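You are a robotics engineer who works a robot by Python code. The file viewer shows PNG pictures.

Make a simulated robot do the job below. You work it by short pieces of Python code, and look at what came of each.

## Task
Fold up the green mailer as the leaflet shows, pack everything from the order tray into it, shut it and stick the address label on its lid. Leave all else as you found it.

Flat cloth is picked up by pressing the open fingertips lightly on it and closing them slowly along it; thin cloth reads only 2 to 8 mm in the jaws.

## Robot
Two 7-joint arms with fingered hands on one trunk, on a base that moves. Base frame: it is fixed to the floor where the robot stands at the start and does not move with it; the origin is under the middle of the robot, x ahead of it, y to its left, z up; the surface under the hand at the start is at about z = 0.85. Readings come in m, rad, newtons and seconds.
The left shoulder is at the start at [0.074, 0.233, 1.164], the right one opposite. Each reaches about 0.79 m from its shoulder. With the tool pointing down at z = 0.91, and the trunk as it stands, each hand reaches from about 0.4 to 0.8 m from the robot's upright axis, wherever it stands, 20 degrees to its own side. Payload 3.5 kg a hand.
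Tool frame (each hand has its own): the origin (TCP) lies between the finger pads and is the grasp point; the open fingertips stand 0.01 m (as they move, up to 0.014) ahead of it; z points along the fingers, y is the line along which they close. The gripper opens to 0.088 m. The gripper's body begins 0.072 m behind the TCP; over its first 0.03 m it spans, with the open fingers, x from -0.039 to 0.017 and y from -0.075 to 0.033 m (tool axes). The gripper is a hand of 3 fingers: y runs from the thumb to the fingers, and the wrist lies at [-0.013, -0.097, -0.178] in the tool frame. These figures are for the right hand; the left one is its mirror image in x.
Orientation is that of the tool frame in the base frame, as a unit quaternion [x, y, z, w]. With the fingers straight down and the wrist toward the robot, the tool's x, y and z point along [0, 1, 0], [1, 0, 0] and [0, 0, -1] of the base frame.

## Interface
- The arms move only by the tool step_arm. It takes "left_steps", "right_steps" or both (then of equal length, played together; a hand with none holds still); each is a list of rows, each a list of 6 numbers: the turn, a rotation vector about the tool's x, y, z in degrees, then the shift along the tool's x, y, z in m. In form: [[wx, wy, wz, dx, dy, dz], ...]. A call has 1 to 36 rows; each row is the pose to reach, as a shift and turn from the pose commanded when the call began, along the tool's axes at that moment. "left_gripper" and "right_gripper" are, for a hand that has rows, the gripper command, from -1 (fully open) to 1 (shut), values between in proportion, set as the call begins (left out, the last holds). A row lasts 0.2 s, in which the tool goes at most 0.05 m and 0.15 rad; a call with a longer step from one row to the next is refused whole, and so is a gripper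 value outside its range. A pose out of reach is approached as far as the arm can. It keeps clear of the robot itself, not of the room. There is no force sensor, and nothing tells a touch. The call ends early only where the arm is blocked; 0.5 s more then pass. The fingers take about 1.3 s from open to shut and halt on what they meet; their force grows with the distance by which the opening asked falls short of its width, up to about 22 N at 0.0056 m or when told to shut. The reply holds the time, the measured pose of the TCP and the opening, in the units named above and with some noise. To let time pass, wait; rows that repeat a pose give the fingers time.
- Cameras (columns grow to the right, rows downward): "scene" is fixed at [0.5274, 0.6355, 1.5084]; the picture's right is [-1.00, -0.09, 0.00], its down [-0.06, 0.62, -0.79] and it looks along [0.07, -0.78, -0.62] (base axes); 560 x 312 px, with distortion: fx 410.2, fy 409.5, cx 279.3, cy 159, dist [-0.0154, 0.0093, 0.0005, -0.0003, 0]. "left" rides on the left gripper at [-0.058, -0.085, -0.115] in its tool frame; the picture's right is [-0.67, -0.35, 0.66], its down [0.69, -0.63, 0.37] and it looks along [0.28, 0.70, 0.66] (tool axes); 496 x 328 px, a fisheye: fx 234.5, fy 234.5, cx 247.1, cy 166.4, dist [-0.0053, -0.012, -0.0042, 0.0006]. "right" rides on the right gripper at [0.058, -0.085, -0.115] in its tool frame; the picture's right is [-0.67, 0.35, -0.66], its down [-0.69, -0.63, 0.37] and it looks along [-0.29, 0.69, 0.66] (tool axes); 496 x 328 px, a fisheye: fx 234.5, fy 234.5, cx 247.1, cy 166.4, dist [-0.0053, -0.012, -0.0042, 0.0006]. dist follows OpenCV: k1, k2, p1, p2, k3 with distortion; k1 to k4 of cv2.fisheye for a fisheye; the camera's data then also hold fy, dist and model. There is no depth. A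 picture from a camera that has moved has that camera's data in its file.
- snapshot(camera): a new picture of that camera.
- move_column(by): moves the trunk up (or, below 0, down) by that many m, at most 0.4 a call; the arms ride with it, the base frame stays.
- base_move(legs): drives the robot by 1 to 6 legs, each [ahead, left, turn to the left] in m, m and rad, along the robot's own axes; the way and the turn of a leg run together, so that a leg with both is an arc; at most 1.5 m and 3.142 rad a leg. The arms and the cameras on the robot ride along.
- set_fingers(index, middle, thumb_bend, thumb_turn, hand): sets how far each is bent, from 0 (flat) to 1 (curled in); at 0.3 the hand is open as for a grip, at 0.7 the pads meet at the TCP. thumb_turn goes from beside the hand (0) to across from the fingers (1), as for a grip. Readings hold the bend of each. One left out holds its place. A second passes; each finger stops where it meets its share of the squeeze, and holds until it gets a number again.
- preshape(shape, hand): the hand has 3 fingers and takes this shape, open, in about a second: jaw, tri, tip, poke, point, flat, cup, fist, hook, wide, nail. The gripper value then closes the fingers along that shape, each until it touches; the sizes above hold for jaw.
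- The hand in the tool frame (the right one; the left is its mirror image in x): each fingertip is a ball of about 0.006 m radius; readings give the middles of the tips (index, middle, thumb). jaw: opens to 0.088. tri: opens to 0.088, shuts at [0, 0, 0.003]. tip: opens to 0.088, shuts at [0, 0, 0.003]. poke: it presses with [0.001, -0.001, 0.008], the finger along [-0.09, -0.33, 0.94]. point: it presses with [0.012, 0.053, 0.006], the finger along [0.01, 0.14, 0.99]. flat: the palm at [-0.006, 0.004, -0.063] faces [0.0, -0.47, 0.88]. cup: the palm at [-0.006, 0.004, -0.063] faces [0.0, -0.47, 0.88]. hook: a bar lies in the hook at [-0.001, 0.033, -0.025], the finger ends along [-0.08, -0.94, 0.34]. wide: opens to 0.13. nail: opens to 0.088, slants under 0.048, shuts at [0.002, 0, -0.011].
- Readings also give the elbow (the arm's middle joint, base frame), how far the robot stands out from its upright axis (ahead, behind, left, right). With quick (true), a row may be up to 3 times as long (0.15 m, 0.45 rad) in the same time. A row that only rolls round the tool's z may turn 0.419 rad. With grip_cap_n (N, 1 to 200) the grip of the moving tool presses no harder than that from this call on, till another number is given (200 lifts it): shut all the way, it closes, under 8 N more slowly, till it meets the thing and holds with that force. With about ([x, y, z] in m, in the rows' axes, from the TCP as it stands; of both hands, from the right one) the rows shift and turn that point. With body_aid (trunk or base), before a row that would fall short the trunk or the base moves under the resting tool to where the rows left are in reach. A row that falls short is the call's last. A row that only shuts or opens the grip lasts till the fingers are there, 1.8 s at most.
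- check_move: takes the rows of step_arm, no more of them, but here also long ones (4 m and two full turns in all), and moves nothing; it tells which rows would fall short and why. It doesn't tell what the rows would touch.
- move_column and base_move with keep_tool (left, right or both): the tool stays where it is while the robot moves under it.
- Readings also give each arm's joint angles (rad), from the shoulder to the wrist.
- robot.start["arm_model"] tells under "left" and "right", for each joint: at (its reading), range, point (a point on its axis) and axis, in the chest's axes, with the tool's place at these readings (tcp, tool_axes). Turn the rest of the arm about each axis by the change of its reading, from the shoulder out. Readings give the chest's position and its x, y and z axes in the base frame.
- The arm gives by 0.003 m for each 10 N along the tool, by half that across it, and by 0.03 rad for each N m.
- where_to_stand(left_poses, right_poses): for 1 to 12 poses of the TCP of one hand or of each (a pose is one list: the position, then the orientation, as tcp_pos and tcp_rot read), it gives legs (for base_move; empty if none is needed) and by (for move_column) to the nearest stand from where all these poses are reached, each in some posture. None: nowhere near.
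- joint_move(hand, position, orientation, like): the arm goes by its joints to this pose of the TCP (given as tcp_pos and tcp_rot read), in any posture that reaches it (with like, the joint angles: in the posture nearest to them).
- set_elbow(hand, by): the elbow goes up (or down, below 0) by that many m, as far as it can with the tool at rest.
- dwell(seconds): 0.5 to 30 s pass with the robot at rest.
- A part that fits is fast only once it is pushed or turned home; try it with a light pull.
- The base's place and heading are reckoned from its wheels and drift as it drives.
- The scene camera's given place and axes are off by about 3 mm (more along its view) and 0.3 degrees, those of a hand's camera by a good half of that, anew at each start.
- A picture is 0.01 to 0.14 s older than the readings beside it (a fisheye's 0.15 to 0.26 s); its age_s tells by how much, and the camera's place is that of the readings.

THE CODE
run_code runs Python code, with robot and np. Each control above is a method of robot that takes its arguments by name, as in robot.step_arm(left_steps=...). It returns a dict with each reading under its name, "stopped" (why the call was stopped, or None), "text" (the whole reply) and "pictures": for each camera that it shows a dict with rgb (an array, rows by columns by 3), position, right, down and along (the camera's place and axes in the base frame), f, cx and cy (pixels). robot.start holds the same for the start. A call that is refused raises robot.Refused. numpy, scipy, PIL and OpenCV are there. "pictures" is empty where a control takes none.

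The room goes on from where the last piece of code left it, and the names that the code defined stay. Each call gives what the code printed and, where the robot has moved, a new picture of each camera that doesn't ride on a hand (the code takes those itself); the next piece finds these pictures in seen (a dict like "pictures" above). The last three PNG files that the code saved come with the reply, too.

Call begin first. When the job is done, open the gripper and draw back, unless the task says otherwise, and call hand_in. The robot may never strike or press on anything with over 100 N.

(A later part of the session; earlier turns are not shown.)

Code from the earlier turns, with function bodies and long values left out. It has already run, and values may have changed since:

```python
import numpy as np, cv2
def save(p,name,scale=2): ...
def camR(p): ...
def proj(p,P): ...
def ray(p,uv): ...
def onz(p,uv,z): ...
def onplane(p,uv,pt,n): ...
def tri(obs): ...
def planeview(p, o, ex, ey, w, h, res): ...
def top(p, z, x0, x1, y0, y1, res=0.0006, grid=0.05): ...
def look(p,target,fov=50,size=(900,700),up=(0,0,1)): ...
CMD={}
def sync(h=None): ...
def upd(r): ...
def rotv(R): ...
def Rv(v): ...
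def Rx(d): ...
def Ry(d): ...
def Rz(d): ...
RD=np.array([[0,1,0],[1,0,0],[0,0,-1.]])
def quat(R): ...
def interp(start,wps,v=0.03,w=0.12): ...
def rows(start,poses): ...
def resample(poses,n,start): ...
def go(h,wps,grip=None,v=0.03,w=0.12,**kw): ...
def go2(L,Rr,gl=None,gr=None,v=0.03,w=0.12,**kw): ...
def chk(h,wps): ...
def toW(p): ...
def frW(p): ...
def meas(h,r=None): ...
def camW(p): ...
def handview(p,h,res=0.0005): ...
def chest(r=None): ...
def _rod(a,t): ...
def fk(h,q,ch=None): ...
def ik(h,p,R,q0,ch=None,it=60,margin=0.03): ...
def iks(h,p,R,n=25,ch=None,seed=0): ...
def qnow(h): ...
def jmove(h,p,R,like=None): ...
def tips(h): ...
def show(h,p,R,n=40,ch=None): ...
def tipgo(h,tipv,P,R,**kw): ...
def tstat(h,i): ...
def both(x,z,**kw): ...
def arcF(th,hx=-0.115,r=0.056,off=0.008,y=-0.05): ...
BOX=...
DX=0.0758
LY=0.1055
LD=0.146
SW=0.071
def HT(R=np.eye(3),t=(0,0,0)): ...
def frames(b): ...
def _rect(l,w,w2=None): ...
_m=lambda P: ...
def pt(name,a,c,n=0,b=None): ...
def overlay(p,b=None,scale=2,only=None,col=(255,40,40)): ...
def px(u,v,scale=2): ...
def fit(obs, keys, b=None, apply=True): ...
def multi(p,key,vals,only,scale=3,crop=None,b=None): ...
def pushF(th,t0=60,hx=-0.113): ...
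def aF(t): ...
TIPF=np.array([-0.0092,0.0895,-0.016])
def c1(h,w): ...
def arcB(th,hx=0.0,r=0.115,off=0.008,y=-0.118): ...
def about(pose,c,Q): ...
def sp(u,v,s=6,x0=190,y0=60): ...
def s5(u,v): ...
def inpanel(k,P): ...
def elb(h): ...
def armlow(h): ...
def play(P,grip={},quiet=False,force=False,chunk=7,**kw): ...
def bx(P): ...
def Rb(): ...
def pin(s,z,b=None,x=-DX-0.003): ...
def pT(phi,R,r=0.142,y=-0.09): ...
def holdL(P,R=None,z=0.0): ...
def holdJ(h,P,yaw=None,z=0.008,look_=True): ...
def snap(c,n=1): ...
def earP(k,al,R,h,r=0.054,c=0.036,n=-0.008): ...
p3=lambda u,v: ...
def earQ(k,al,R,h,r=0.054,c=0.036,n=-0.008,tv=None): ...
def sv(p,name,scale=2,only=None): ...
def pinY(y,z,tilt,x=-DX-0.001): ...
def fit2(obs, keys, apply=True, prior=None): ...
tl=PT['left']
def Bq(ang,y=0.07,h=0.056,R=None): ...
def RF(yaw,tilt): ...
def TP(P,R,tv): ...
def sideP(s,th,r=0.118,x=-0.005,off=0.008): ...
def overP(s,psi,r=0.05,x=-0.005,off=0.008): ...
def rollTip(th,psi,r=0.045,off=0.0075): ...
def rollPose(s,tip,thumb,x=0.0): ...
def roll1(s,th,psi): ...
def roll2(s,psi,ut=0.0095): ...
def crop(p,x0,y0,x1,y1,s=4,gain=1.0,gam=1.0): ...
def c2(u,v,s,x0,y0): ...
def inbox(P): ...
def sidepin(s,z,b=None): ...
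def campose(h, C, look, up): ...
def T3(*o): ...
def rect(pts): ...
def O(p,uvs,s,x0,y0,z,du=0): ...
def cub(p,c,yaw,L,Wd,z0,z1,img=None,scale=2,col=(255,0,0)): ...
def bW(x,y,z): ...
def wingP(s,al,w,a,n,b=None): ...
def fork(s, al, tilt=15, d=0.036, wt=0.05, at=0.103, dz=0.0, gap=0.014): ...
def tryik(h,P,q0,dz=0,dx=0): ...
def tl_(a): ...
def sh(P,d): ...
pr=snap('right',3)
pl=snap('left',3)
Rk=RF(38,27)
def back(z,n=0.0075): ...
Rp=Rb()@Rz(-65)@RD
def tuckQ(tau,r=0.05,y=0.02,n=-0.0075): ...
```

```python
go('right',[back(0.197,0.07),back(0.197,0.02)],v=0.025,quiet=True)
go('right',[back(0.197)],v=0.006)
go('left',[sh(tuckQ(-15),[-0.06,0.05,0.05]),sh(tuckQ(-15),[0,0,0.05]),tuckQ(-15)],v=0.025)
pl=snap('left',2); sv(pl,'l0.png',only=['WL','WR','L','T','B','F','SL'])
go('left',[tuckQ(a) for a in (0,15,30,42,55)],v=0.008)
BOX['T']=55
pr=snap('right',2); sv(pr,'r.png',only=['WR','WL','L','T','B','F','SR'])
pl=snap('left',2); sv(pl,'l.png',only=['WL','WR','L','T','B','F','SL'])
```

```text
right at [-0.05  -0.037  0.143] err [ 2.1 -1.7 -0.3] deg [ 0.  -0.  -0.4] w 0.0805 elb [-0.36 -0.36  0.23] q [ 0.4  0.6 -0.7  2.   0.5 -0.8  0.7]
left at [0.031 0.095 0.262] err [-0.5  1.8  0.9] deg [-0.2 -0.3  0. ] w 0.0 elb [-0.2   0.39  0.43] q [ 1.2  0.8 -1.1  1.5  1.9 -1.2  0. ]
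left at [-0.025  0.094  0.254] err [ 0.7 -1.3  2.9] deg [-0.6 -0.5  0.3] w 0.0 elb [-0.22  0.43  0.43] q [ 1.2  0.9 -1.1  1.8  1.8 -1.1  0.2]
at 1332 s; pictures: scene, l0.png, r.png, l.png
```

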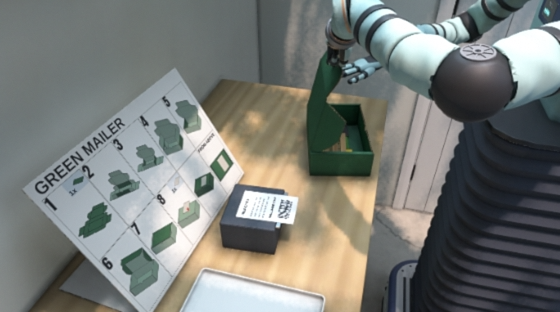

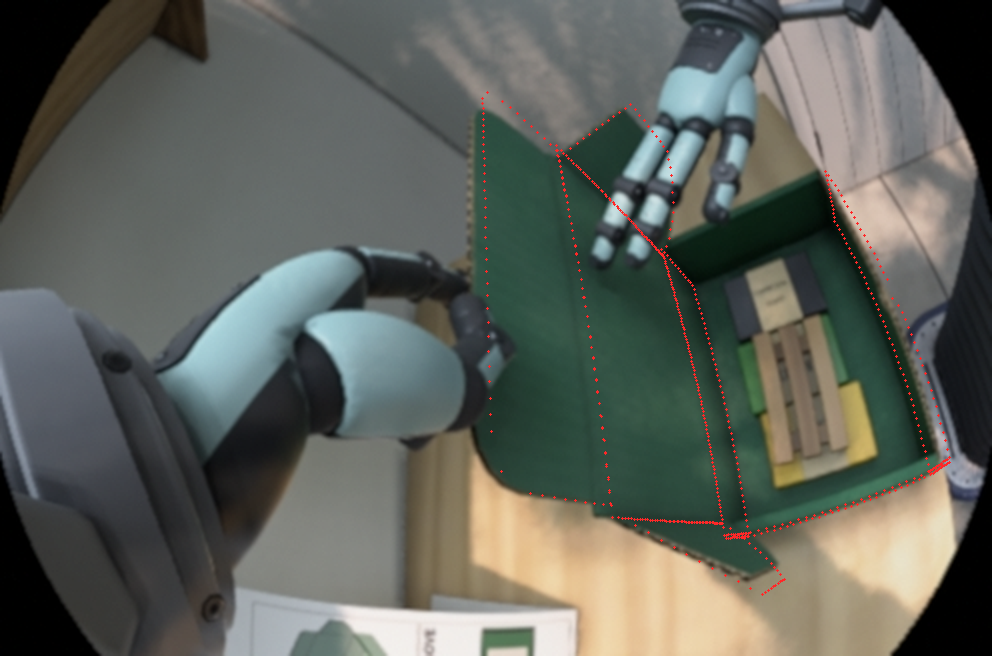

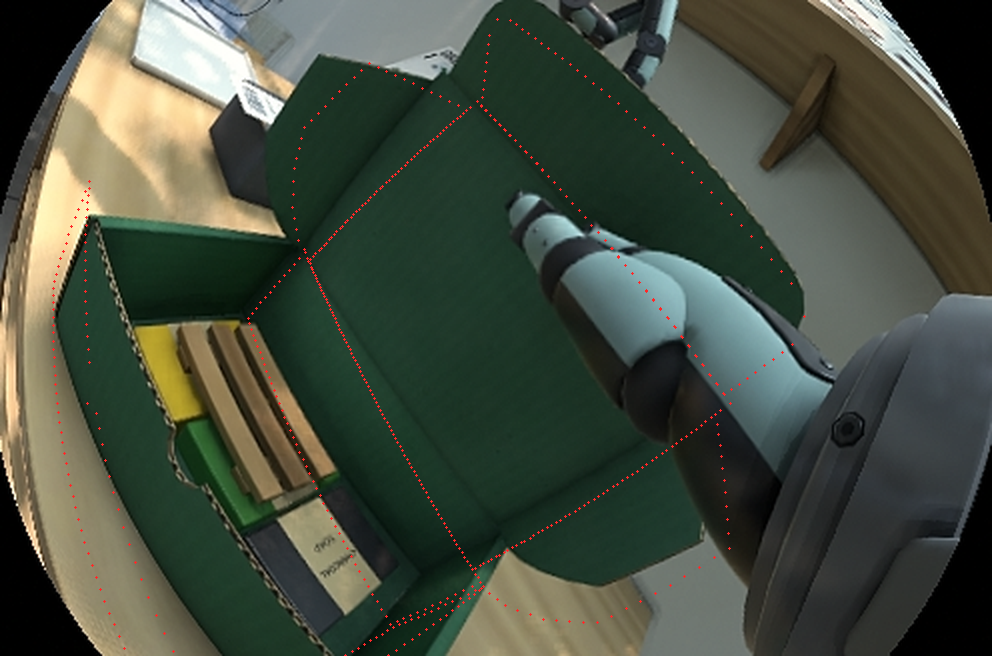

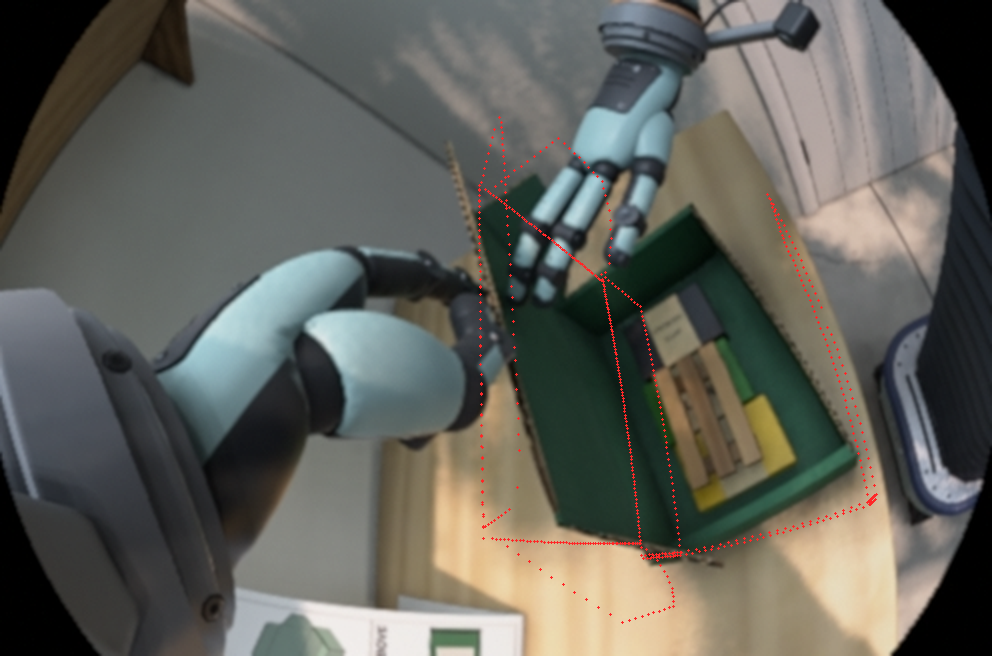

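```python
go('left',[tuckQ(a) for a in (40,20,0,-20)],v=0.012,quiet=True)
go('left',[sh(tuckQ(-20),[0.0,0,0.05]),sh(tuckQ(-15),[-0.09,0.14,0.03])],v=0.025,quiet=True)
go('right',[back(0.197,0.05)],v=0.015,quiet=True)
BOX['T']=0
upd(robot.dwell(seconds=0.5))
pr=snap('right',2); sv(pr,'r.png',only=['WR','WL','L','T','B','F','SR'])
pl=snap('left',2); sv(pl,'l.png',only=['WL','WR','L','T','B','F','SL'])
```

```text
at 1339 s; pictures: scene, r.png, l.png
```

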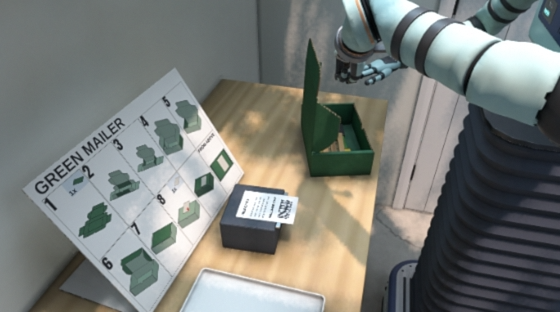

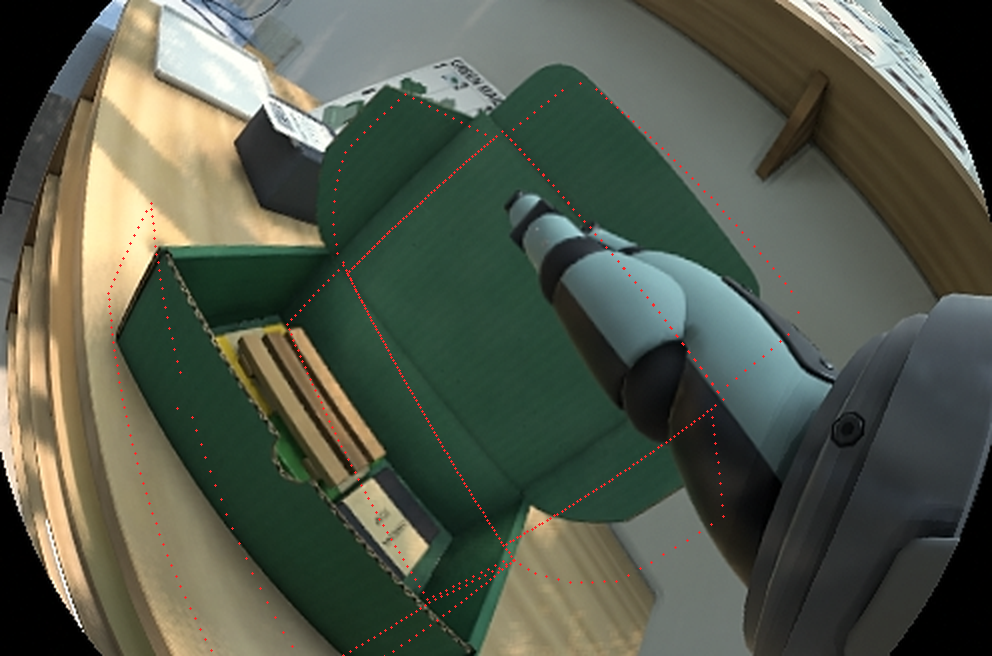

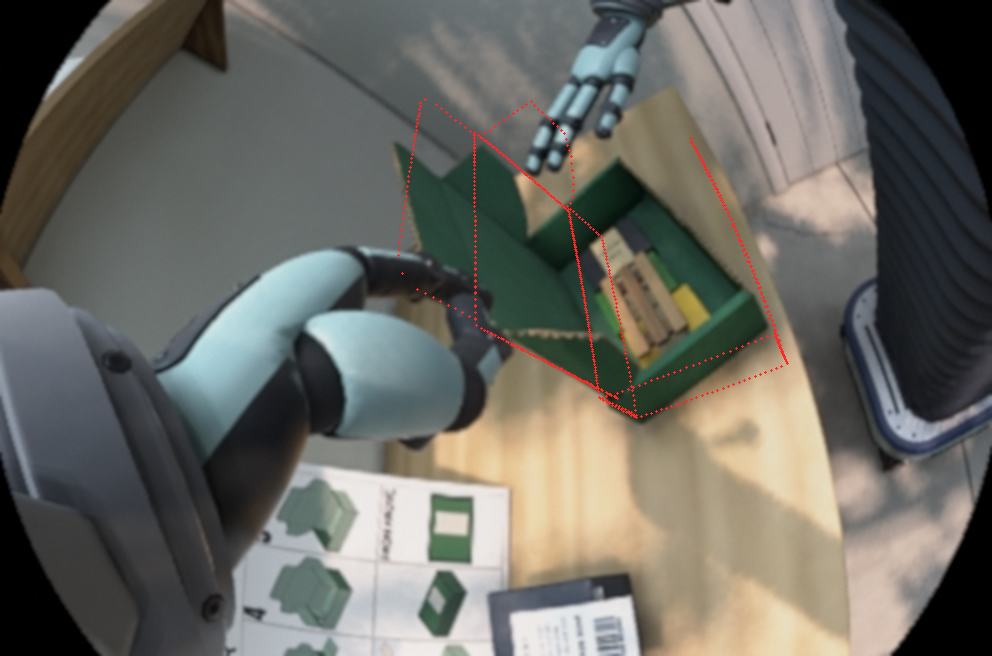

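```python
fit2([(pr,'SL',SW,DX,160,249),(pr,'SL',0,DX,118,340),(pl,'SL',0,-DX,640,420),(pl,'SL',0,DX,768,328),(pl,'SR',SW,-DX,620,159)],['x','y','yaw'])
go2([(np.array([-0.12,0.22,0.2]),Rz(-65)@RD)],[(np.array([-0.12,-0.16,0.17]),Rz(75)@RD)],quiet=True)
upd(robot.preshape(shape='jaw',hand='right')); upd(robot.preshape(shape='jaw',hand='left')); sync()
go2([CMD['left']]*2,[CMD['right']]*2,gl=0.1,gr=0.1,quiet=True); upd(robot.dwell(seconds=0.5))
pr=snap('right',2); sv(pr,'r.png',only=['WR','WL','L','T','B','F','SR','SL'])
pl=snap('left',2); sv(pl,'l.png',only=['WL','WR','L','T','B','F','SL','SR'])
```

```text
{'x': -0.0271, 'y': 0.0127, 'yaw': 16.5531} res [ 2.1  0.  -0.3  0.7  1.1  2.5  1.5 -0.5  0.6 -2.3]
at 1346 s; pictures: scene, r.png, l.png
```

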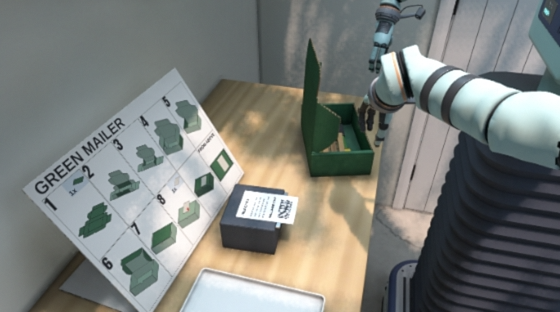

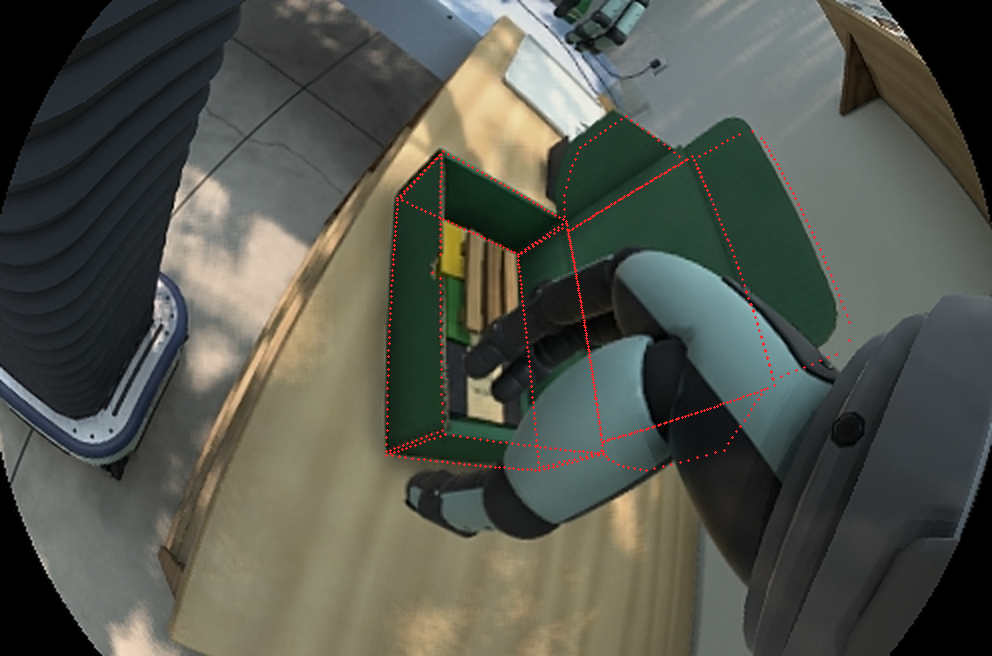

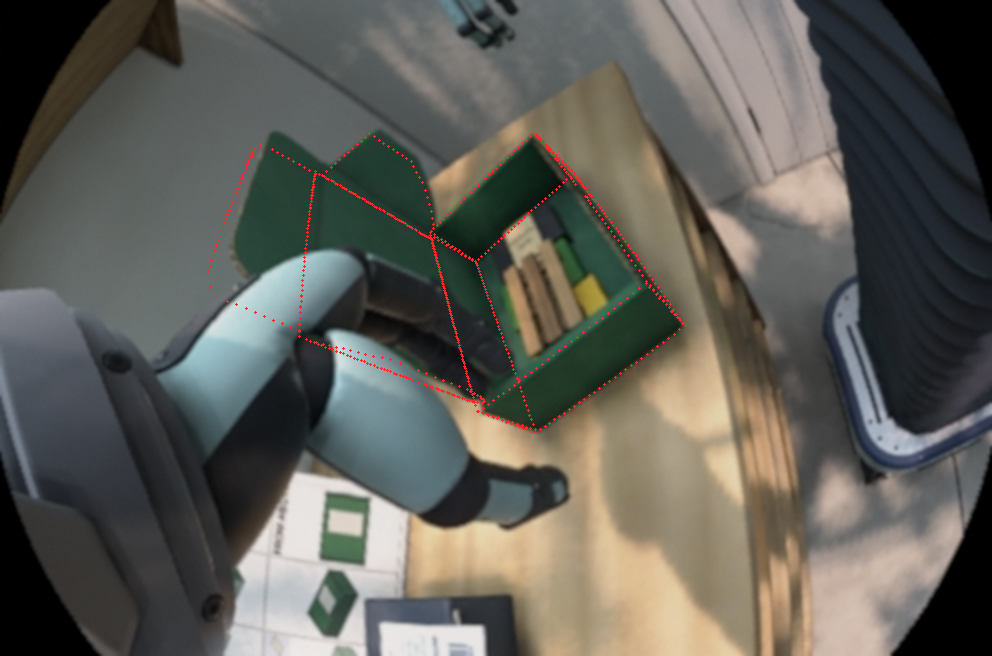

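```python
BOX['T']=12
def sidepin(s,z,b=None,x=-0.028,yw=85):
    b=b or BOX; T=frames(b)['0']; return ((T@np.array([x,0.1135*s,z,1]))[:3],Rz(b['yaw'])@Rz(-yw*s)@RD)
b2=dict(BOX); b2.update(x=-0.06,y=0.022,yaw=0)
print(c1('left',[sidepin(1,0.11),sidepin(1,0.052),sidepin(1,0.052,b2)]),c1('right',[sidepin(-1,0.11),sidepin(-1,0.052),sidepin(-1,0.052,b2)]))
go2([sh(sidepin(1,0.12),[-0.02,0.02,0]),sidepin(1,0.10)],[sh(sidepin(-1,0.12),[-0.03,-0.02,0]),sidepin(-1,0.10)],quiet=True)
go2([sidepin(1,0.052)],[sidepin(-1,0.052)],v=0.012,quiet=True)
go2([sidepin(1,0.052)]*2,[sidepin(-1,0.052)]*2,gl=1,gr=1,grip_cap_n=8)
mid=dict(BOX); mid.update({k:(BOX[k]+b2[k])/2 for k in('x','y','yaw')})
go2([sidepin(1,0.052,mid),sidepin(1,0.052,b2)],[sidepin(-1,0.052,mid),sidepin(-1,0.052,b2)],v=0.008,w=0.04)
BOX.update(x=-0.06,y=0.022,yaw=0)
go2([sidepin(1,0.052)]*2,[sidepin(-1,0.052)]*2,gl=0.65,gr=0.65,quiet=True)
go2([sidepin(1,0.052)]*2,[sidepin(-1,0.052)]*2,gl=0.1,gr=0.1,quiet=True)
go2([sidepin(1,0.11)],[sidepin(-1,0.11)],v=0.015,quiet=True)
go2([(np.array([-0.11,0.23,0.21]),Rz(-65)@RD)],[(np.array([-0.11,-0.18,0.2]),Rz(65)@RD)],quiet=True)
upd(robot.preshape(shape='flat',hand='right')); upd(robot.preshape(shape='point',hand='left')); sync()
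pr=snap('right',2); sv(pr,'r.png',only=['WR','WL','L','T','B','F','SR','SL'])
pl=snap('left',2); sv(pl,'l.png',only=['WL','WR','L','T','B','F','SL','SR'])
```

```text
every row is in reach every row is in reach
left at [-0.087  0.112  0.055] err [-0.9 -2.1  2.1] deg [-0.4  0.2 -0.3] w 0.0018 elb [-0.28  0.43  0.31] q [ 0.7  0.8 -1.2  1.7  1.4 -0.8 -0. ]
right at [-0.023 -0.103  0.05 ] err [-1.4  1.4 -2.7] deg [-0.2 -0.   0.2] w 0.0066 elb [-0.23 -0.33  0.33] q [ 0.9  0.6 -1.1  1.1  2.2 -1.3 -1.1]
left at [-0.089  0.135  0.054] err [-1.  -0.6  1.5] deg [-0.4  0.2  0.1] w 0.0017 elb [-0.27  0.43  0.32] q [ 0.8  0.8 -1.1  1.6  1.8 -0.9 -0.6]
right at [-0.09  -0.088  0.053] err [-1.9  3.   0.4] deg [ 0.1 -0.1  0.1] w 0.0066 elb [-0.27 -0.39  0.33] q [ 0.8  0.8 -1.2  1.6  1.8 -0.9 -0.6]
at 1363 s; pictures: scene, r.png, l.png
```

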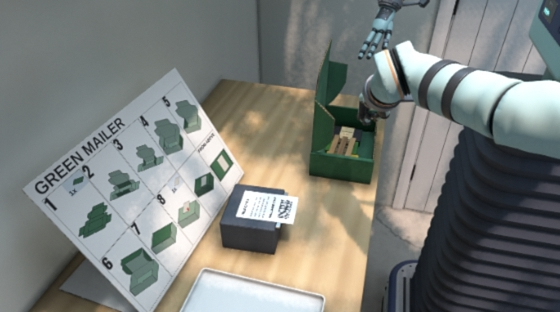

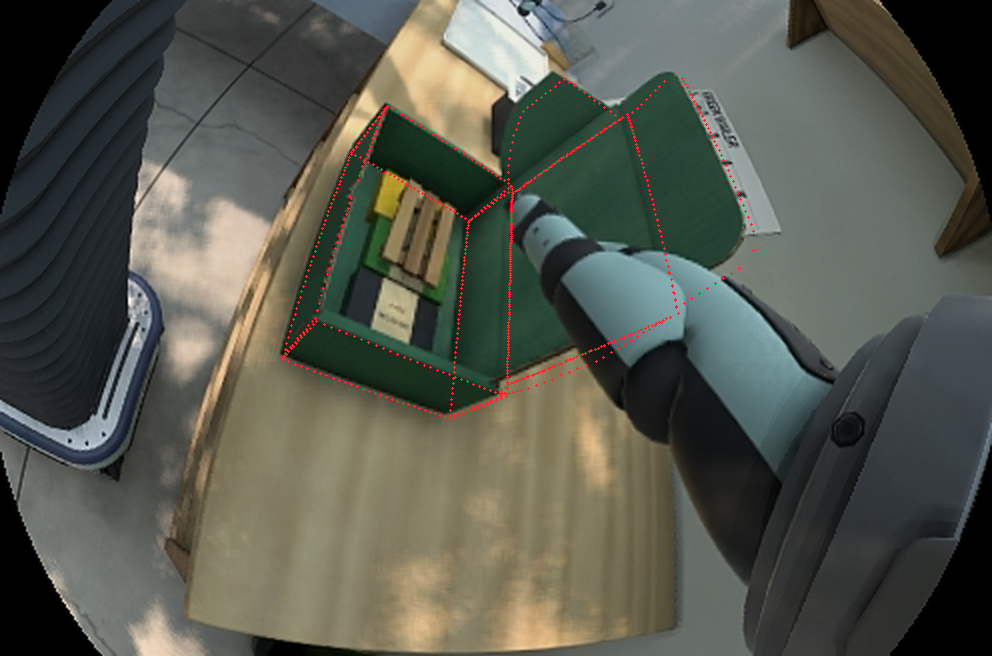

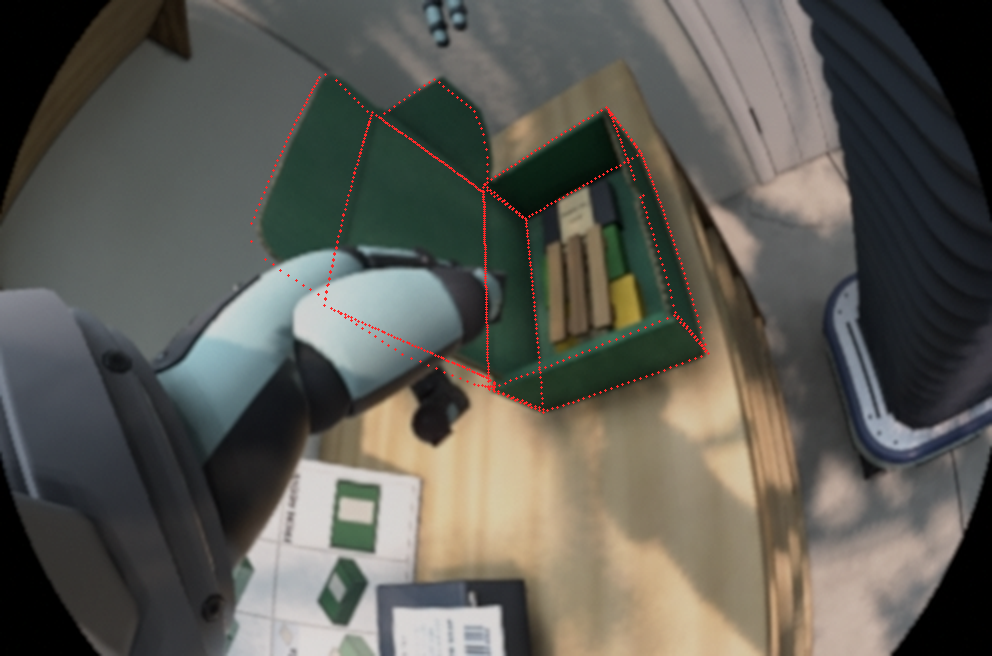

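```python
BOX['y']+=0.0015; BOX['L']=6
Rk=RF(38,27); Rp=Rb()@Rz(-65)@RD
def back(a,n=0.007,y=0.0): return (pt('L',a,y,n)-Rk@TIPF,Rk)
def tuckQ(tau,r=0.052,y=0.0,n=-0.007):
    bb=dict(BOX); bb['T']=tau; return (pt('T',r,y,n,bb)-Rp@tl,Rp)
go('right',[back(0.1375,0.07),back(0.1375,0.02)],v=0.025,quiet=True)
go('right',[back(0.1375)],v=0.006)
go('left',[sh(tuckQ(-25),[-0.06,0.06,0.05]),sh(tuckQ(-25),[0,0,0.05]),tuckQ(-25)],v=0.025)
upd(robot.dwell(seconds=0.5))
print([inbox(t).round(3) for t in tips('left')],[inbox(t).round(3) for t in tips('right')])
go('left',[tuckQ(a) for a in (0,15,30,42,52)],v=0.008)
BOX['T']=50
pr=snap('right',2); sv(pr,'r.png',only=['WR','WL','L','T','B','F','SR'])
pl=snap('left',2); sv(pl,'l.png',only=['WL','WR','L','T','B','F','SL'])
```

```text
right at [-0.06  -0.014  0.151] err [ 1.6  0.3 -1.4] deg [ 0.   0.1 -0.3] w 0.0003 elb [-0.33 -0.38  0.25] q [ 0.5  0.7 -0.9  2.   0.4 -0.8  1. ]
left at [0.021 0.076 0.263] err [ 0.8 -1.1  2.2] deg [-0.   0.1  0.1] w 0.0003 elb [-0.2   0.39  0.44] q [ 1.3  0.8 -1.1  1.5  1.9 -1.1  0.1]
[array([0.095, 0.   , 0.262]), array([0.087, 0.062, 0.309]), array([0.08 , 0.024, 0.285])] [array([0.043, 0.008, 0.202]), array([0.062, 0.   , 0.205]), array([-0.001,  0.004,  0.208])]
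left at [-0.042  0.074  0.252] err [ 2.1 -2.9  2. ] deg [-0.3  0.   0.5] w 0.0001 elb [-0.22  0.42  0.43] q [ 1.2  0.9 -1.1  1.8  1.7 -1.1  0.3]
at 1375 s; pictures: scene, r.png, l.png
```

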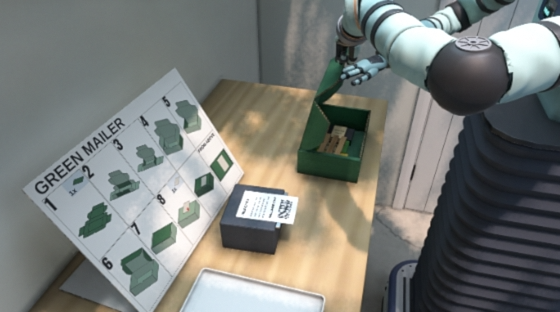

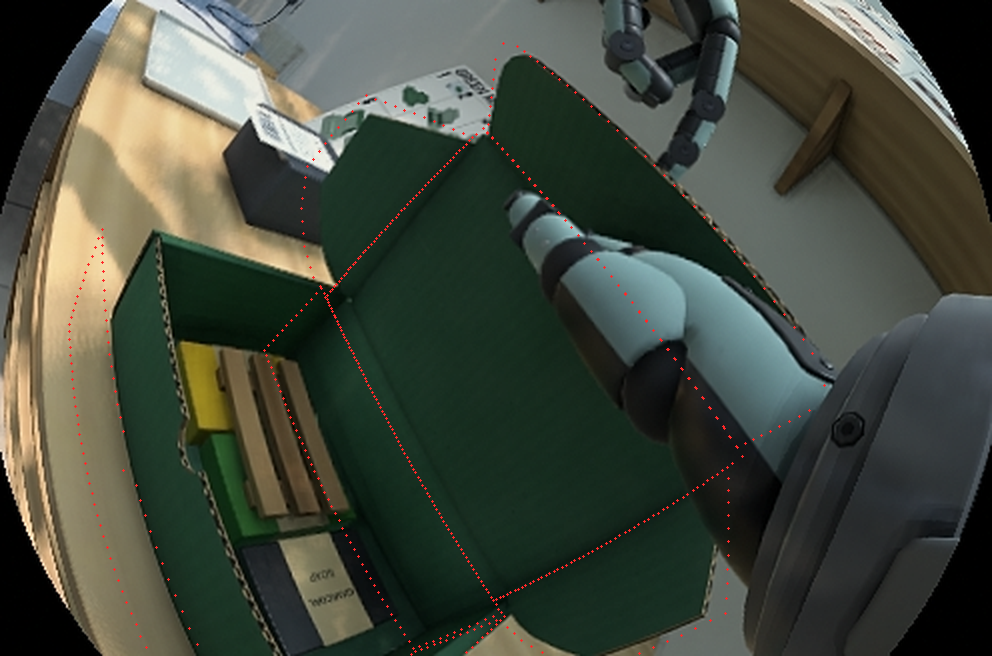

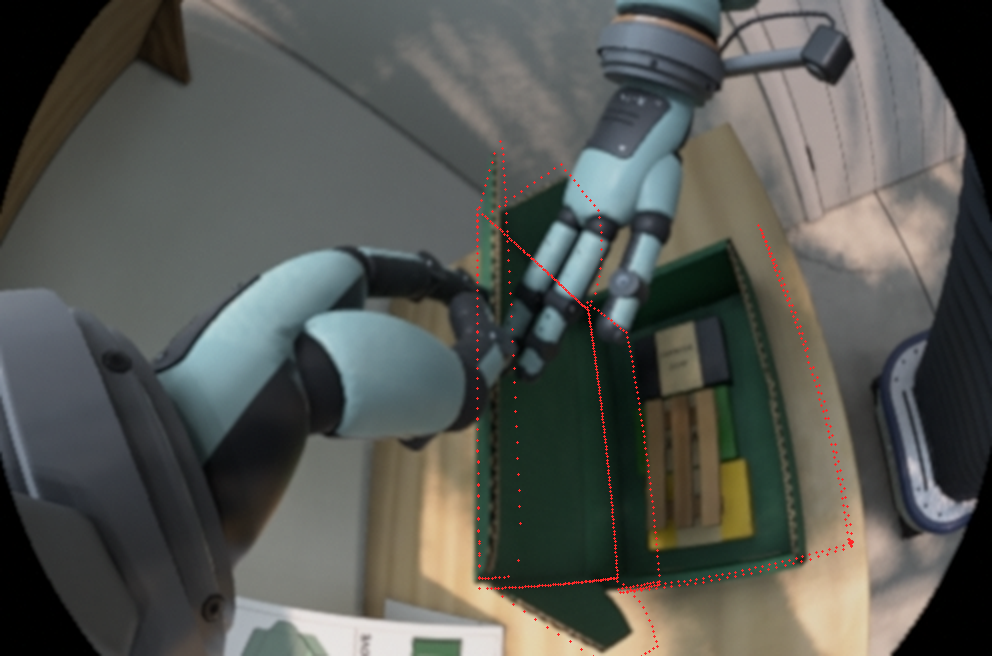

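```python
fit2([(pl,'SL',SW,DX,805,562),(pl,'SR',SW,-DX,729,240),(pl,'L',LD,LY,477,580),(pl,'WL',0.061,-0.062,632,632),(pl,'WL',0.061,-0.116,604,650),(pr,'SL',SW,DX,156,232),(pr,'SL',0,DX,112,322),(pr,'WL',0.061,-0.116,371,115),(pr,'T',0.06,0.096,518,56),(pr,'WR',0.061,0.062,705,618)],['x','y','yaw','L','T','WL','WR'])
sv(pr,'r.png',only=['WR','WL','L','T','B','F','SR'])
print([inpanel('T',t).round(3) for t in tips('left')],[inpanel('L',t).round(3) for t in tips('right')])
```

```text
{'x': -0.0358, 'y': 0.02, 'yaw': -3.0406, 'L': 15.8066, 'T': 33.249, 'WL': 52.3307, 'WR': -28.5807} res [ -1.2  -0.4   2.9  -4.1  -0.2  -2.4  -1.6   0.3   0.2   0.3   0.    2.7   0.1   2.3  -1.5   4.7  -0.   -0.5 -18.2  -1.3]
[array([ 0.055,  0.002, -0.003]), array([ 0.095,  0.064, -0.031]), array([ 0.082,  0.024, -0.01 ])] [array([0.147, 0.014, 0.027]), array([0.14 , 0.004, 0.008]), array([0.159, 0.006, 0.07 ])]
at 1375 s; pictures: r.png
```

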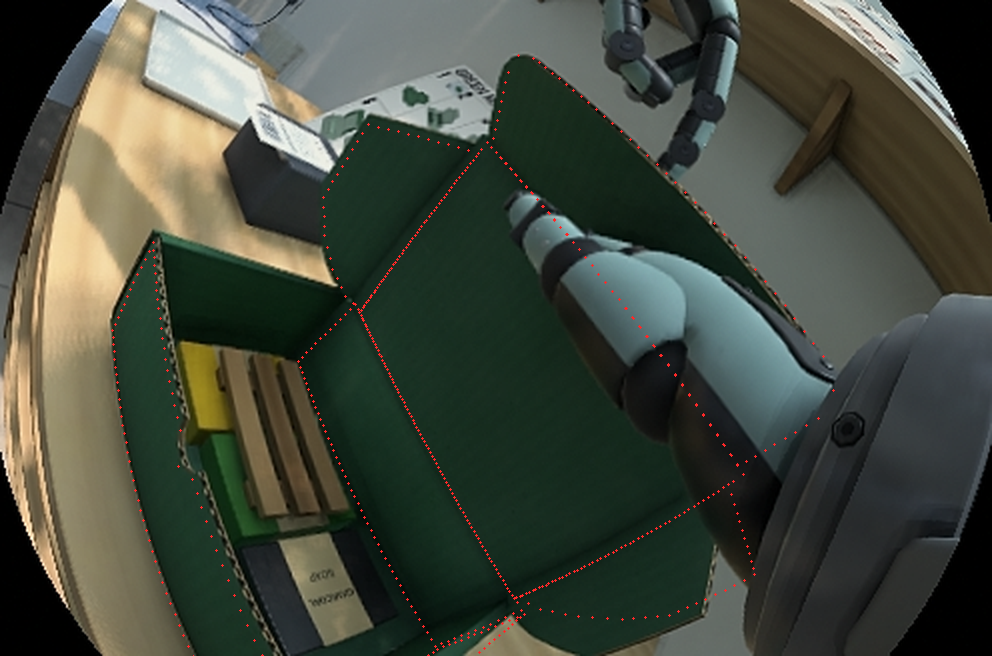

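```python
BOX['WR']=51; BOX['T']=36
Rk=CMD['right'][1]; Rp=CMD['left'][1]
yb=0.002
go2([tuckQ(45,y=yb),tuckQ(55,y=yb),tuckQ(66,y=yb)],[back(0.139,0.0075,yb),back(0.136,0.0075,yb),back(0.131,0.0075,yb)],v=0.006)
BOX['T']=66
pr=snap('right',2); sv(pr,'r.png',only=['WR','WL','L','T','B','F','SR'])
pl=snap('left',2); sv(pl,'l.png',only=['WL','WR','L','T','B','F','SL'])
```

```text
left at [-0.054  0.073  0.232] err [ 0.8 -3.   4.8] deg [-0.5 -0.2  0.4] w 0.0808 elb [-0.22  0.42  0.42] q [ 1.2  0.9 -1.2  1.9  1.6 -1.   0.4]
right at [-0.06  -0.017  0.141] err [-1.2  0.1  0.4] deg [-0.1 -0.3  0.1] w 0.0 elb [-0.34 -0.38  0.25] q [ 0.5  0.7 -0.9  2.   0.3 -0.8  0.9]
at 1377 s; pictures: scene, r.png, l.png
```

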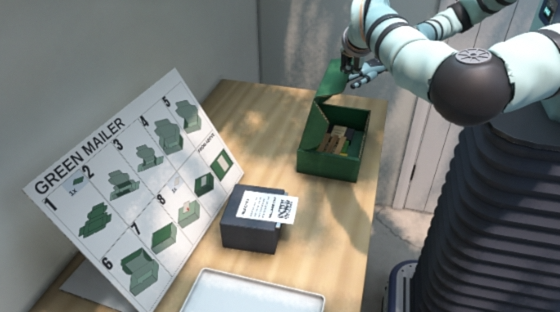

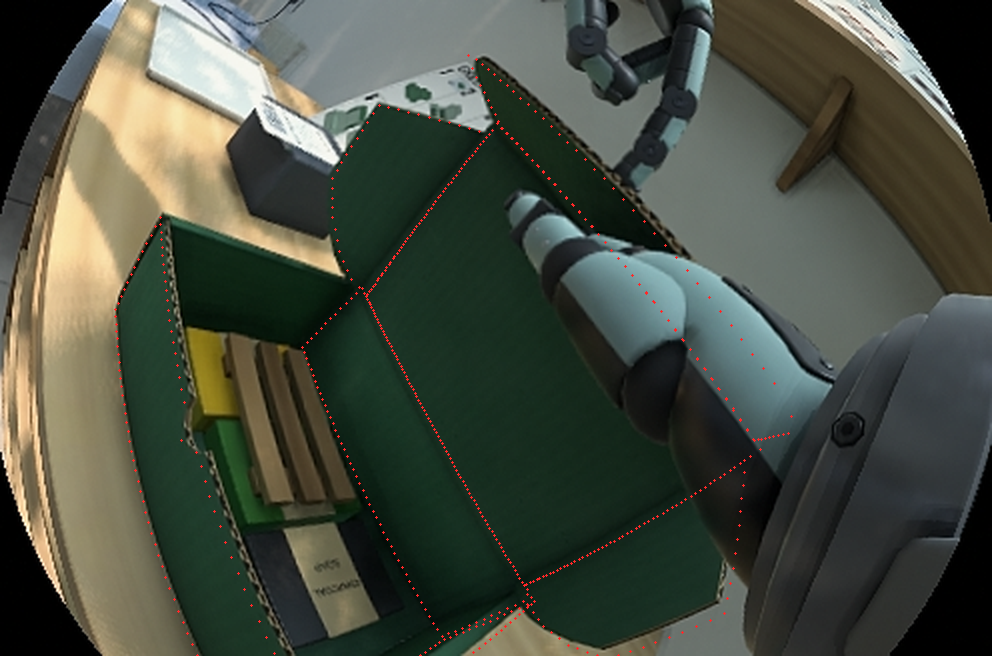

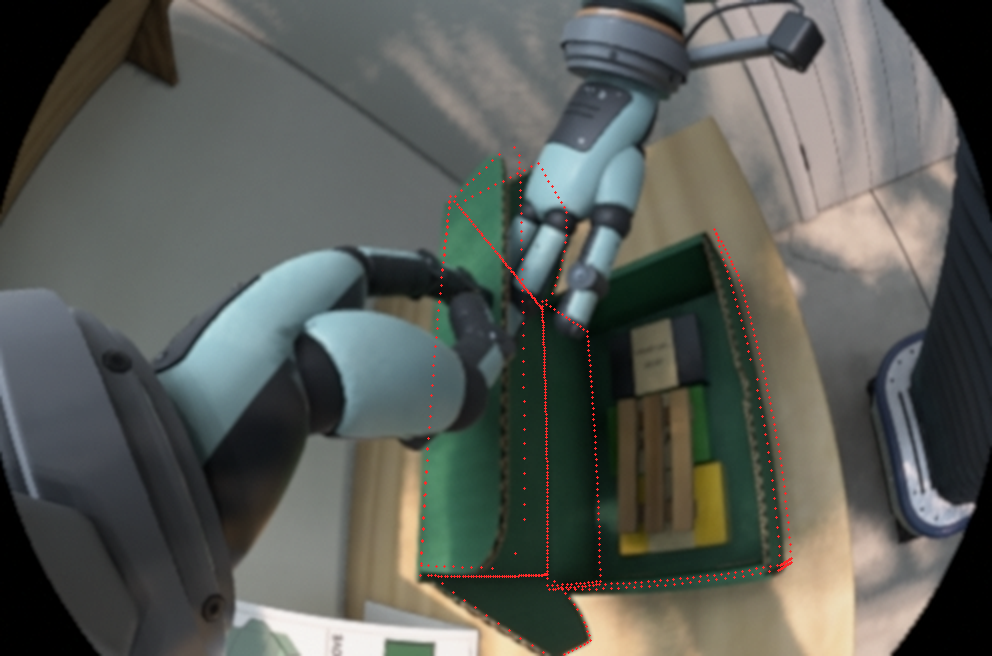

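```python
go2([tuckQ(a,r=0.047,y=yb,n=-0.006) for a in (76,86,96,107)],[back(a,0.0075,yb) for a in (0.122,0.113,0.105,0.097)],v=0.006)
BOX['T']=102
pr=snap('right',2); sv(pr,'r.png',only=['WR','WL','L','T','B','F','SR'])
pl=snap('left',2); sv(pl,'l.png',only=['WL','WR','L','T','B','F','SL'])
```

```text
left at [-0.05   0.072  0.198] err [-1.6 -3.5  5.6] deg [-0.9 -0.3 -0. ] w 0.0 elb [-0.22  0.42  0.4 ] q [ 1.1  0.8 -1.2  1.8  1.6 -1.   0.3]
right at [-0.051 -0.019  0.108] err [ 0.1 -0.7 -0.2] deg [ 0.2  0.2 -0.4] w 0.0 elb [-0.34 -0.37  0.24] q [ 0.5  0.6 -0.9  1.9  0.3 -0.7  0.9]
at 1379 s; pictures: scene, r.png, l.png
```

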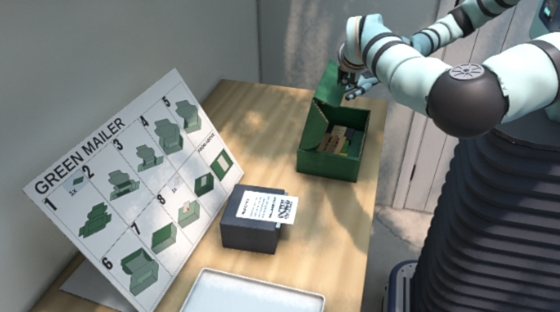

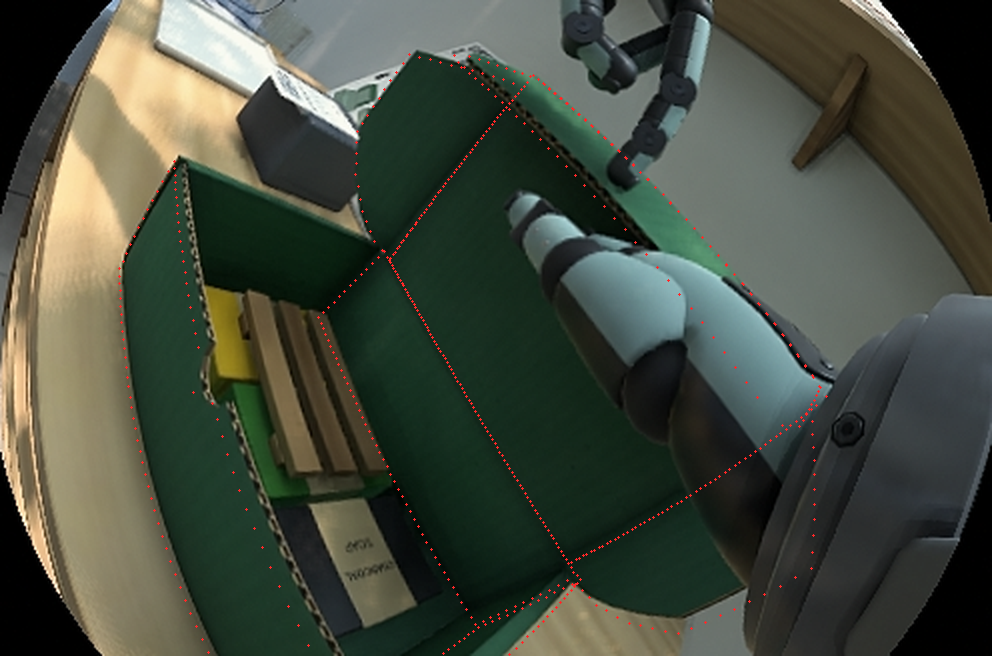

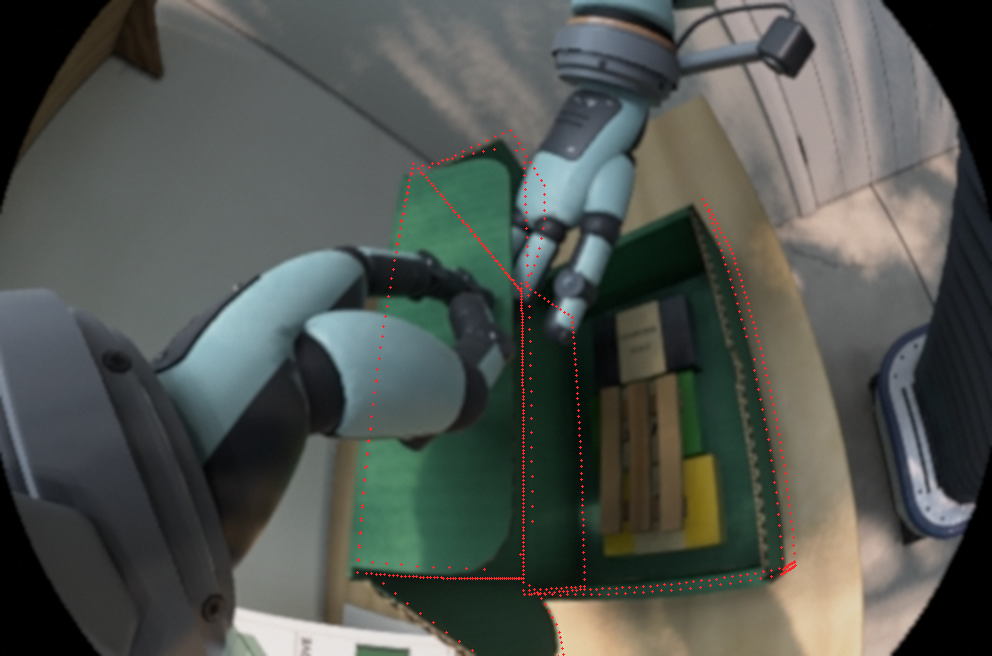

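```python
go('left',[tuckQ(a,r=0.05,y=yb) for a in (90,75,60,45)],v=0.012,quiet=True)
go('left',[sh(tuckQ(45),[0,0,0.04]),sh(tuckQ(45),[-0.08,0.14,0.04])],v=0.025,quiet=True)
go('right',[back(0.097,0.05,yb)],v=0.012,quiet=True)
go2([(np.array([-0.10,0.23,0.23]),Rz(-65)@RD)],[(np.array([-0.12,-0.18,0.19]),Rz(65)@RD)],quiet=True)
upd(robot.preshape(shape='jaw',hand='right')); upd(robot.preshape(shape='jaw',hand='left')); sync()
go2([CMD['left']]*2,[CMD['right']]*2,gl=-1,gr=-1,quiet=True); upd(robot.dwell(seconds=0.7))
BOX['T']=60; BOX['L']=3
pr=snap('right',3); sv(pr,'r.png',only=['WR','WL','L','T','B','F','SR','SL'])
pl=snap('left',3); sv(pl,'l.png',only=['WL','WR','L','T','B','F','SL','SR'])
```

```text
at 1396 s; pictures: scene, r.png, l.png
```

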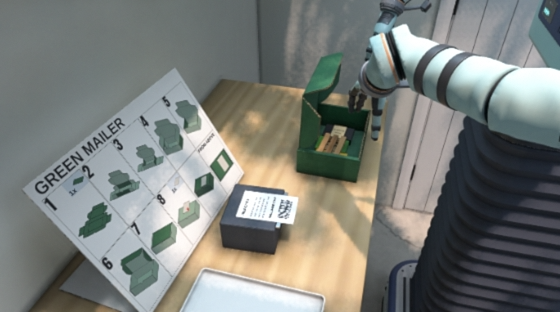

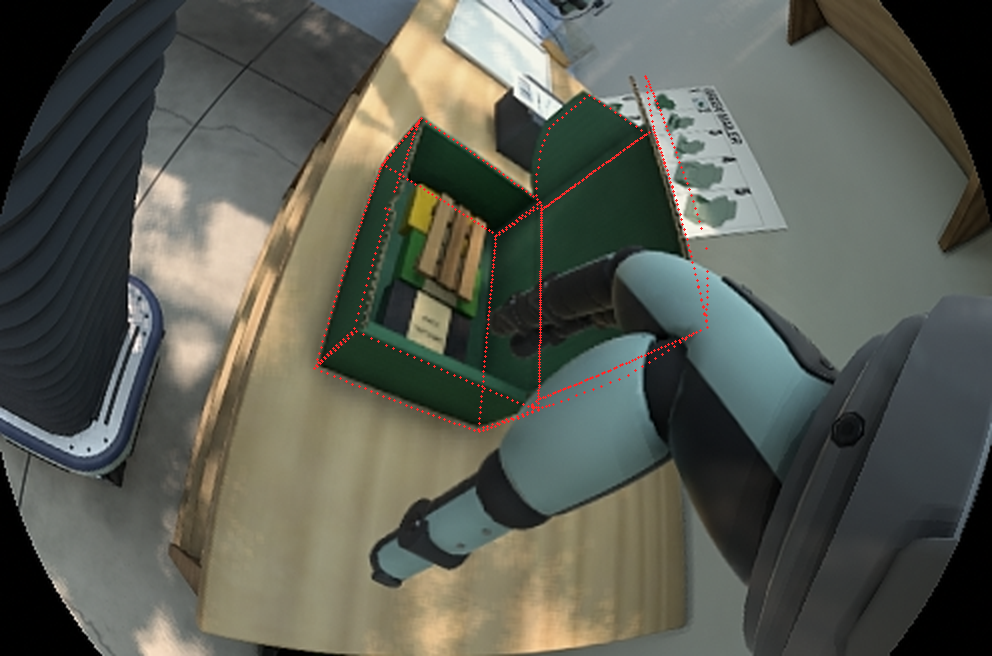

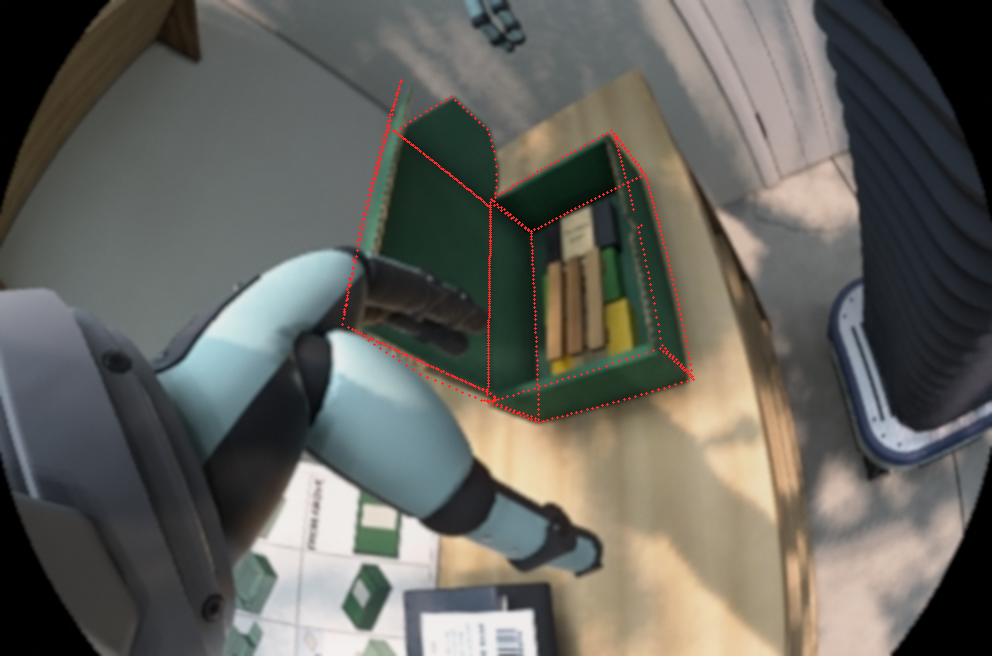

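```python
fit2([(pr,'SR',0,-DX,320,364),(pr,'SR',0,DX,479,426),(pr,'SL',SW,DX,422,119),(pl,'SL',0,DX,689,381),(pl,'SL',0,-DX,539,422),(pl,'SR',SW,-DX,609,133)],['x','y','yaw'])
BOX['T']=68
def lidP(Lang,a,c,n):
    bb=dict(BOX); bb['L']=Lang; return pt('L',a,c,n,bb)
def guide(s,Lang,out=0.0,bk=0.0,af=0.122,at=0.092,nt=0.043,u=(0.2,0.7,-0.68),cf=0.086):
    F=lidP(Lang,af,s*(cf+out),-0.0085-bk); T=lidP(Lang,at,s*(0.1095+out),nt-bk)
    y=F-T; d=np.linalg.norm(y); y/=d
    z=Rb()@np.array([u[0],-s*u[1],u[2]]); z=z-y*(z@y); z/=np.linalg.norm(z)
    R=np.c_[np.cross(y,z),y,z]
    return ((F+T)/2-R@np.array([0,0,0.0035]),R),d
print(guide(1,3)[1])
for s,h in ((1,'left'),(-1,'right')):
    w=[guide(s,3,0.06,0.009)[0],guide(s,3)[0],guide(s,25)[0],guide(s,45)[0],guide(s,55)[0]]
    print(h,c1(h,w))
    print([ (P[0]+P[1]@np.array([0.013*s,-0.097,-0.178])).round(3) for P in w],[(P[0]+P[1]@np.array([-0.058*s,-0.085,-0.115])).round(3) for P in w])
show('left',*guide(1,3)[0],n=14); show('left',*guide(1,50)[0],n=14)
```

```text
{'x': -0.0339, 'y': 0.0226, 'yaw': -2.9391} res [-1.   1.   0.6  1.4  0.7 -0.6  1.3  0.7 -0.8  1.5  0.3  0. ]
0.06406637183421582
left every row is in reach
[array([-0.042,  0.347,  0.256]), array([-0.054,  0.288,  0.256]), array([-0.094,  0.304,  0.192]), array([-0.094,  0.318,  0.129]), array([-0.081,  0.323,  0.101])] [array([-0.071,  0.256,  0.251]), array([-0.083,  0.197,  0.251]), array([-0.13 ,  0.216,  0.187]), array([-0.141,  0.236,  0.12 ]), array([-0.136,  0.246,  0.088])]
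right every row is in reach
[array([-0.076, -0.3  ,  0.256]), array([-0.082, -0.239,  0.256]), array([-0.122, -0.252,  0.192]), array([-0.124, -0.266,  0.129]), array([-0.111, -0.272,  0.101])] [array([-0.095, -0.206,  0.251]), array([-0.101, -0.146,  0.251]), array([-0.149, -0.16 ,  0.187]), array([-0.163, -0.179,  0.12 ]), array([-0.158, -0.189,  0.088])]
    [ 0.69 -0.37  0.88  1.49  1.23 -1.91 -0.27] elbow [-0.31  0.15  0.24]
    [ 0.84  0.91 -1.15  1.5   2.83 -0.24 -1.03] elbow [-0.27  0.45  0.35]
    [ 1.2   0.96 -1.71  1.5  -1.94 -0.4  -2.18] elbow [-0.23  0.44  0.42]
    [ 1.64 -0.27  2.49  1.49  0.32 -2.07 -1.06] elbow [-0.21  0.11  0.43]
    [ 1.22  0.96 -1.75  1.5  -1.88 -0.42 -2.2 ] elbow [-0.23  0.44  0.43]
    [ 0.49 -0.14  0.44  1.48 -2.72  1.62  1.99] elbow [-0.33  0.22  0.2 ]
    [ 0.43  0.4  -0.21  1.48 -2.    0.98  2.47] elbow [-0.33  0.36  0.22]
    [ 0.62  0.77 -0.76  1.49 -1.33  0.46  2.55] elbow [-0.3   0.44  0.29]
    [ 0.32  0.32 -0.18  1.12  2.67 -1.44 -1.38] elbow [-0.36  0.34  0.19]
    [ 0.78 -0.33  1.45  1.14  2.07 -2.82 -0.58] elbow [-0.29  0.17  0.24]
    [ 0.77  0.77 -1.43  1.14 -2.24 -1.29 -2.18] elbow [-0.28  0.42  0.31]
    [ 1.06  0.73 -2.02  1.14 -1.62 -1.56 -2.3 ] elbow [-0.23  0.4   0.35]
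    [ 0.45 -0.17  0.73  1.13 -2.5   2.15  0.72] elbow [-0.34  0.22  0.2 ]
    [ 0.34  0.41 -0.34  1.12 -1.08  1.35  0.88] elbow [-0.36  0.36  0.2 ]
    [ 0.36  0.47 -0.45  1.13 -0.93  1.3   0.84] elbow [-0.35  0.38  0.21]
at 1399 s; pictures: scene
```

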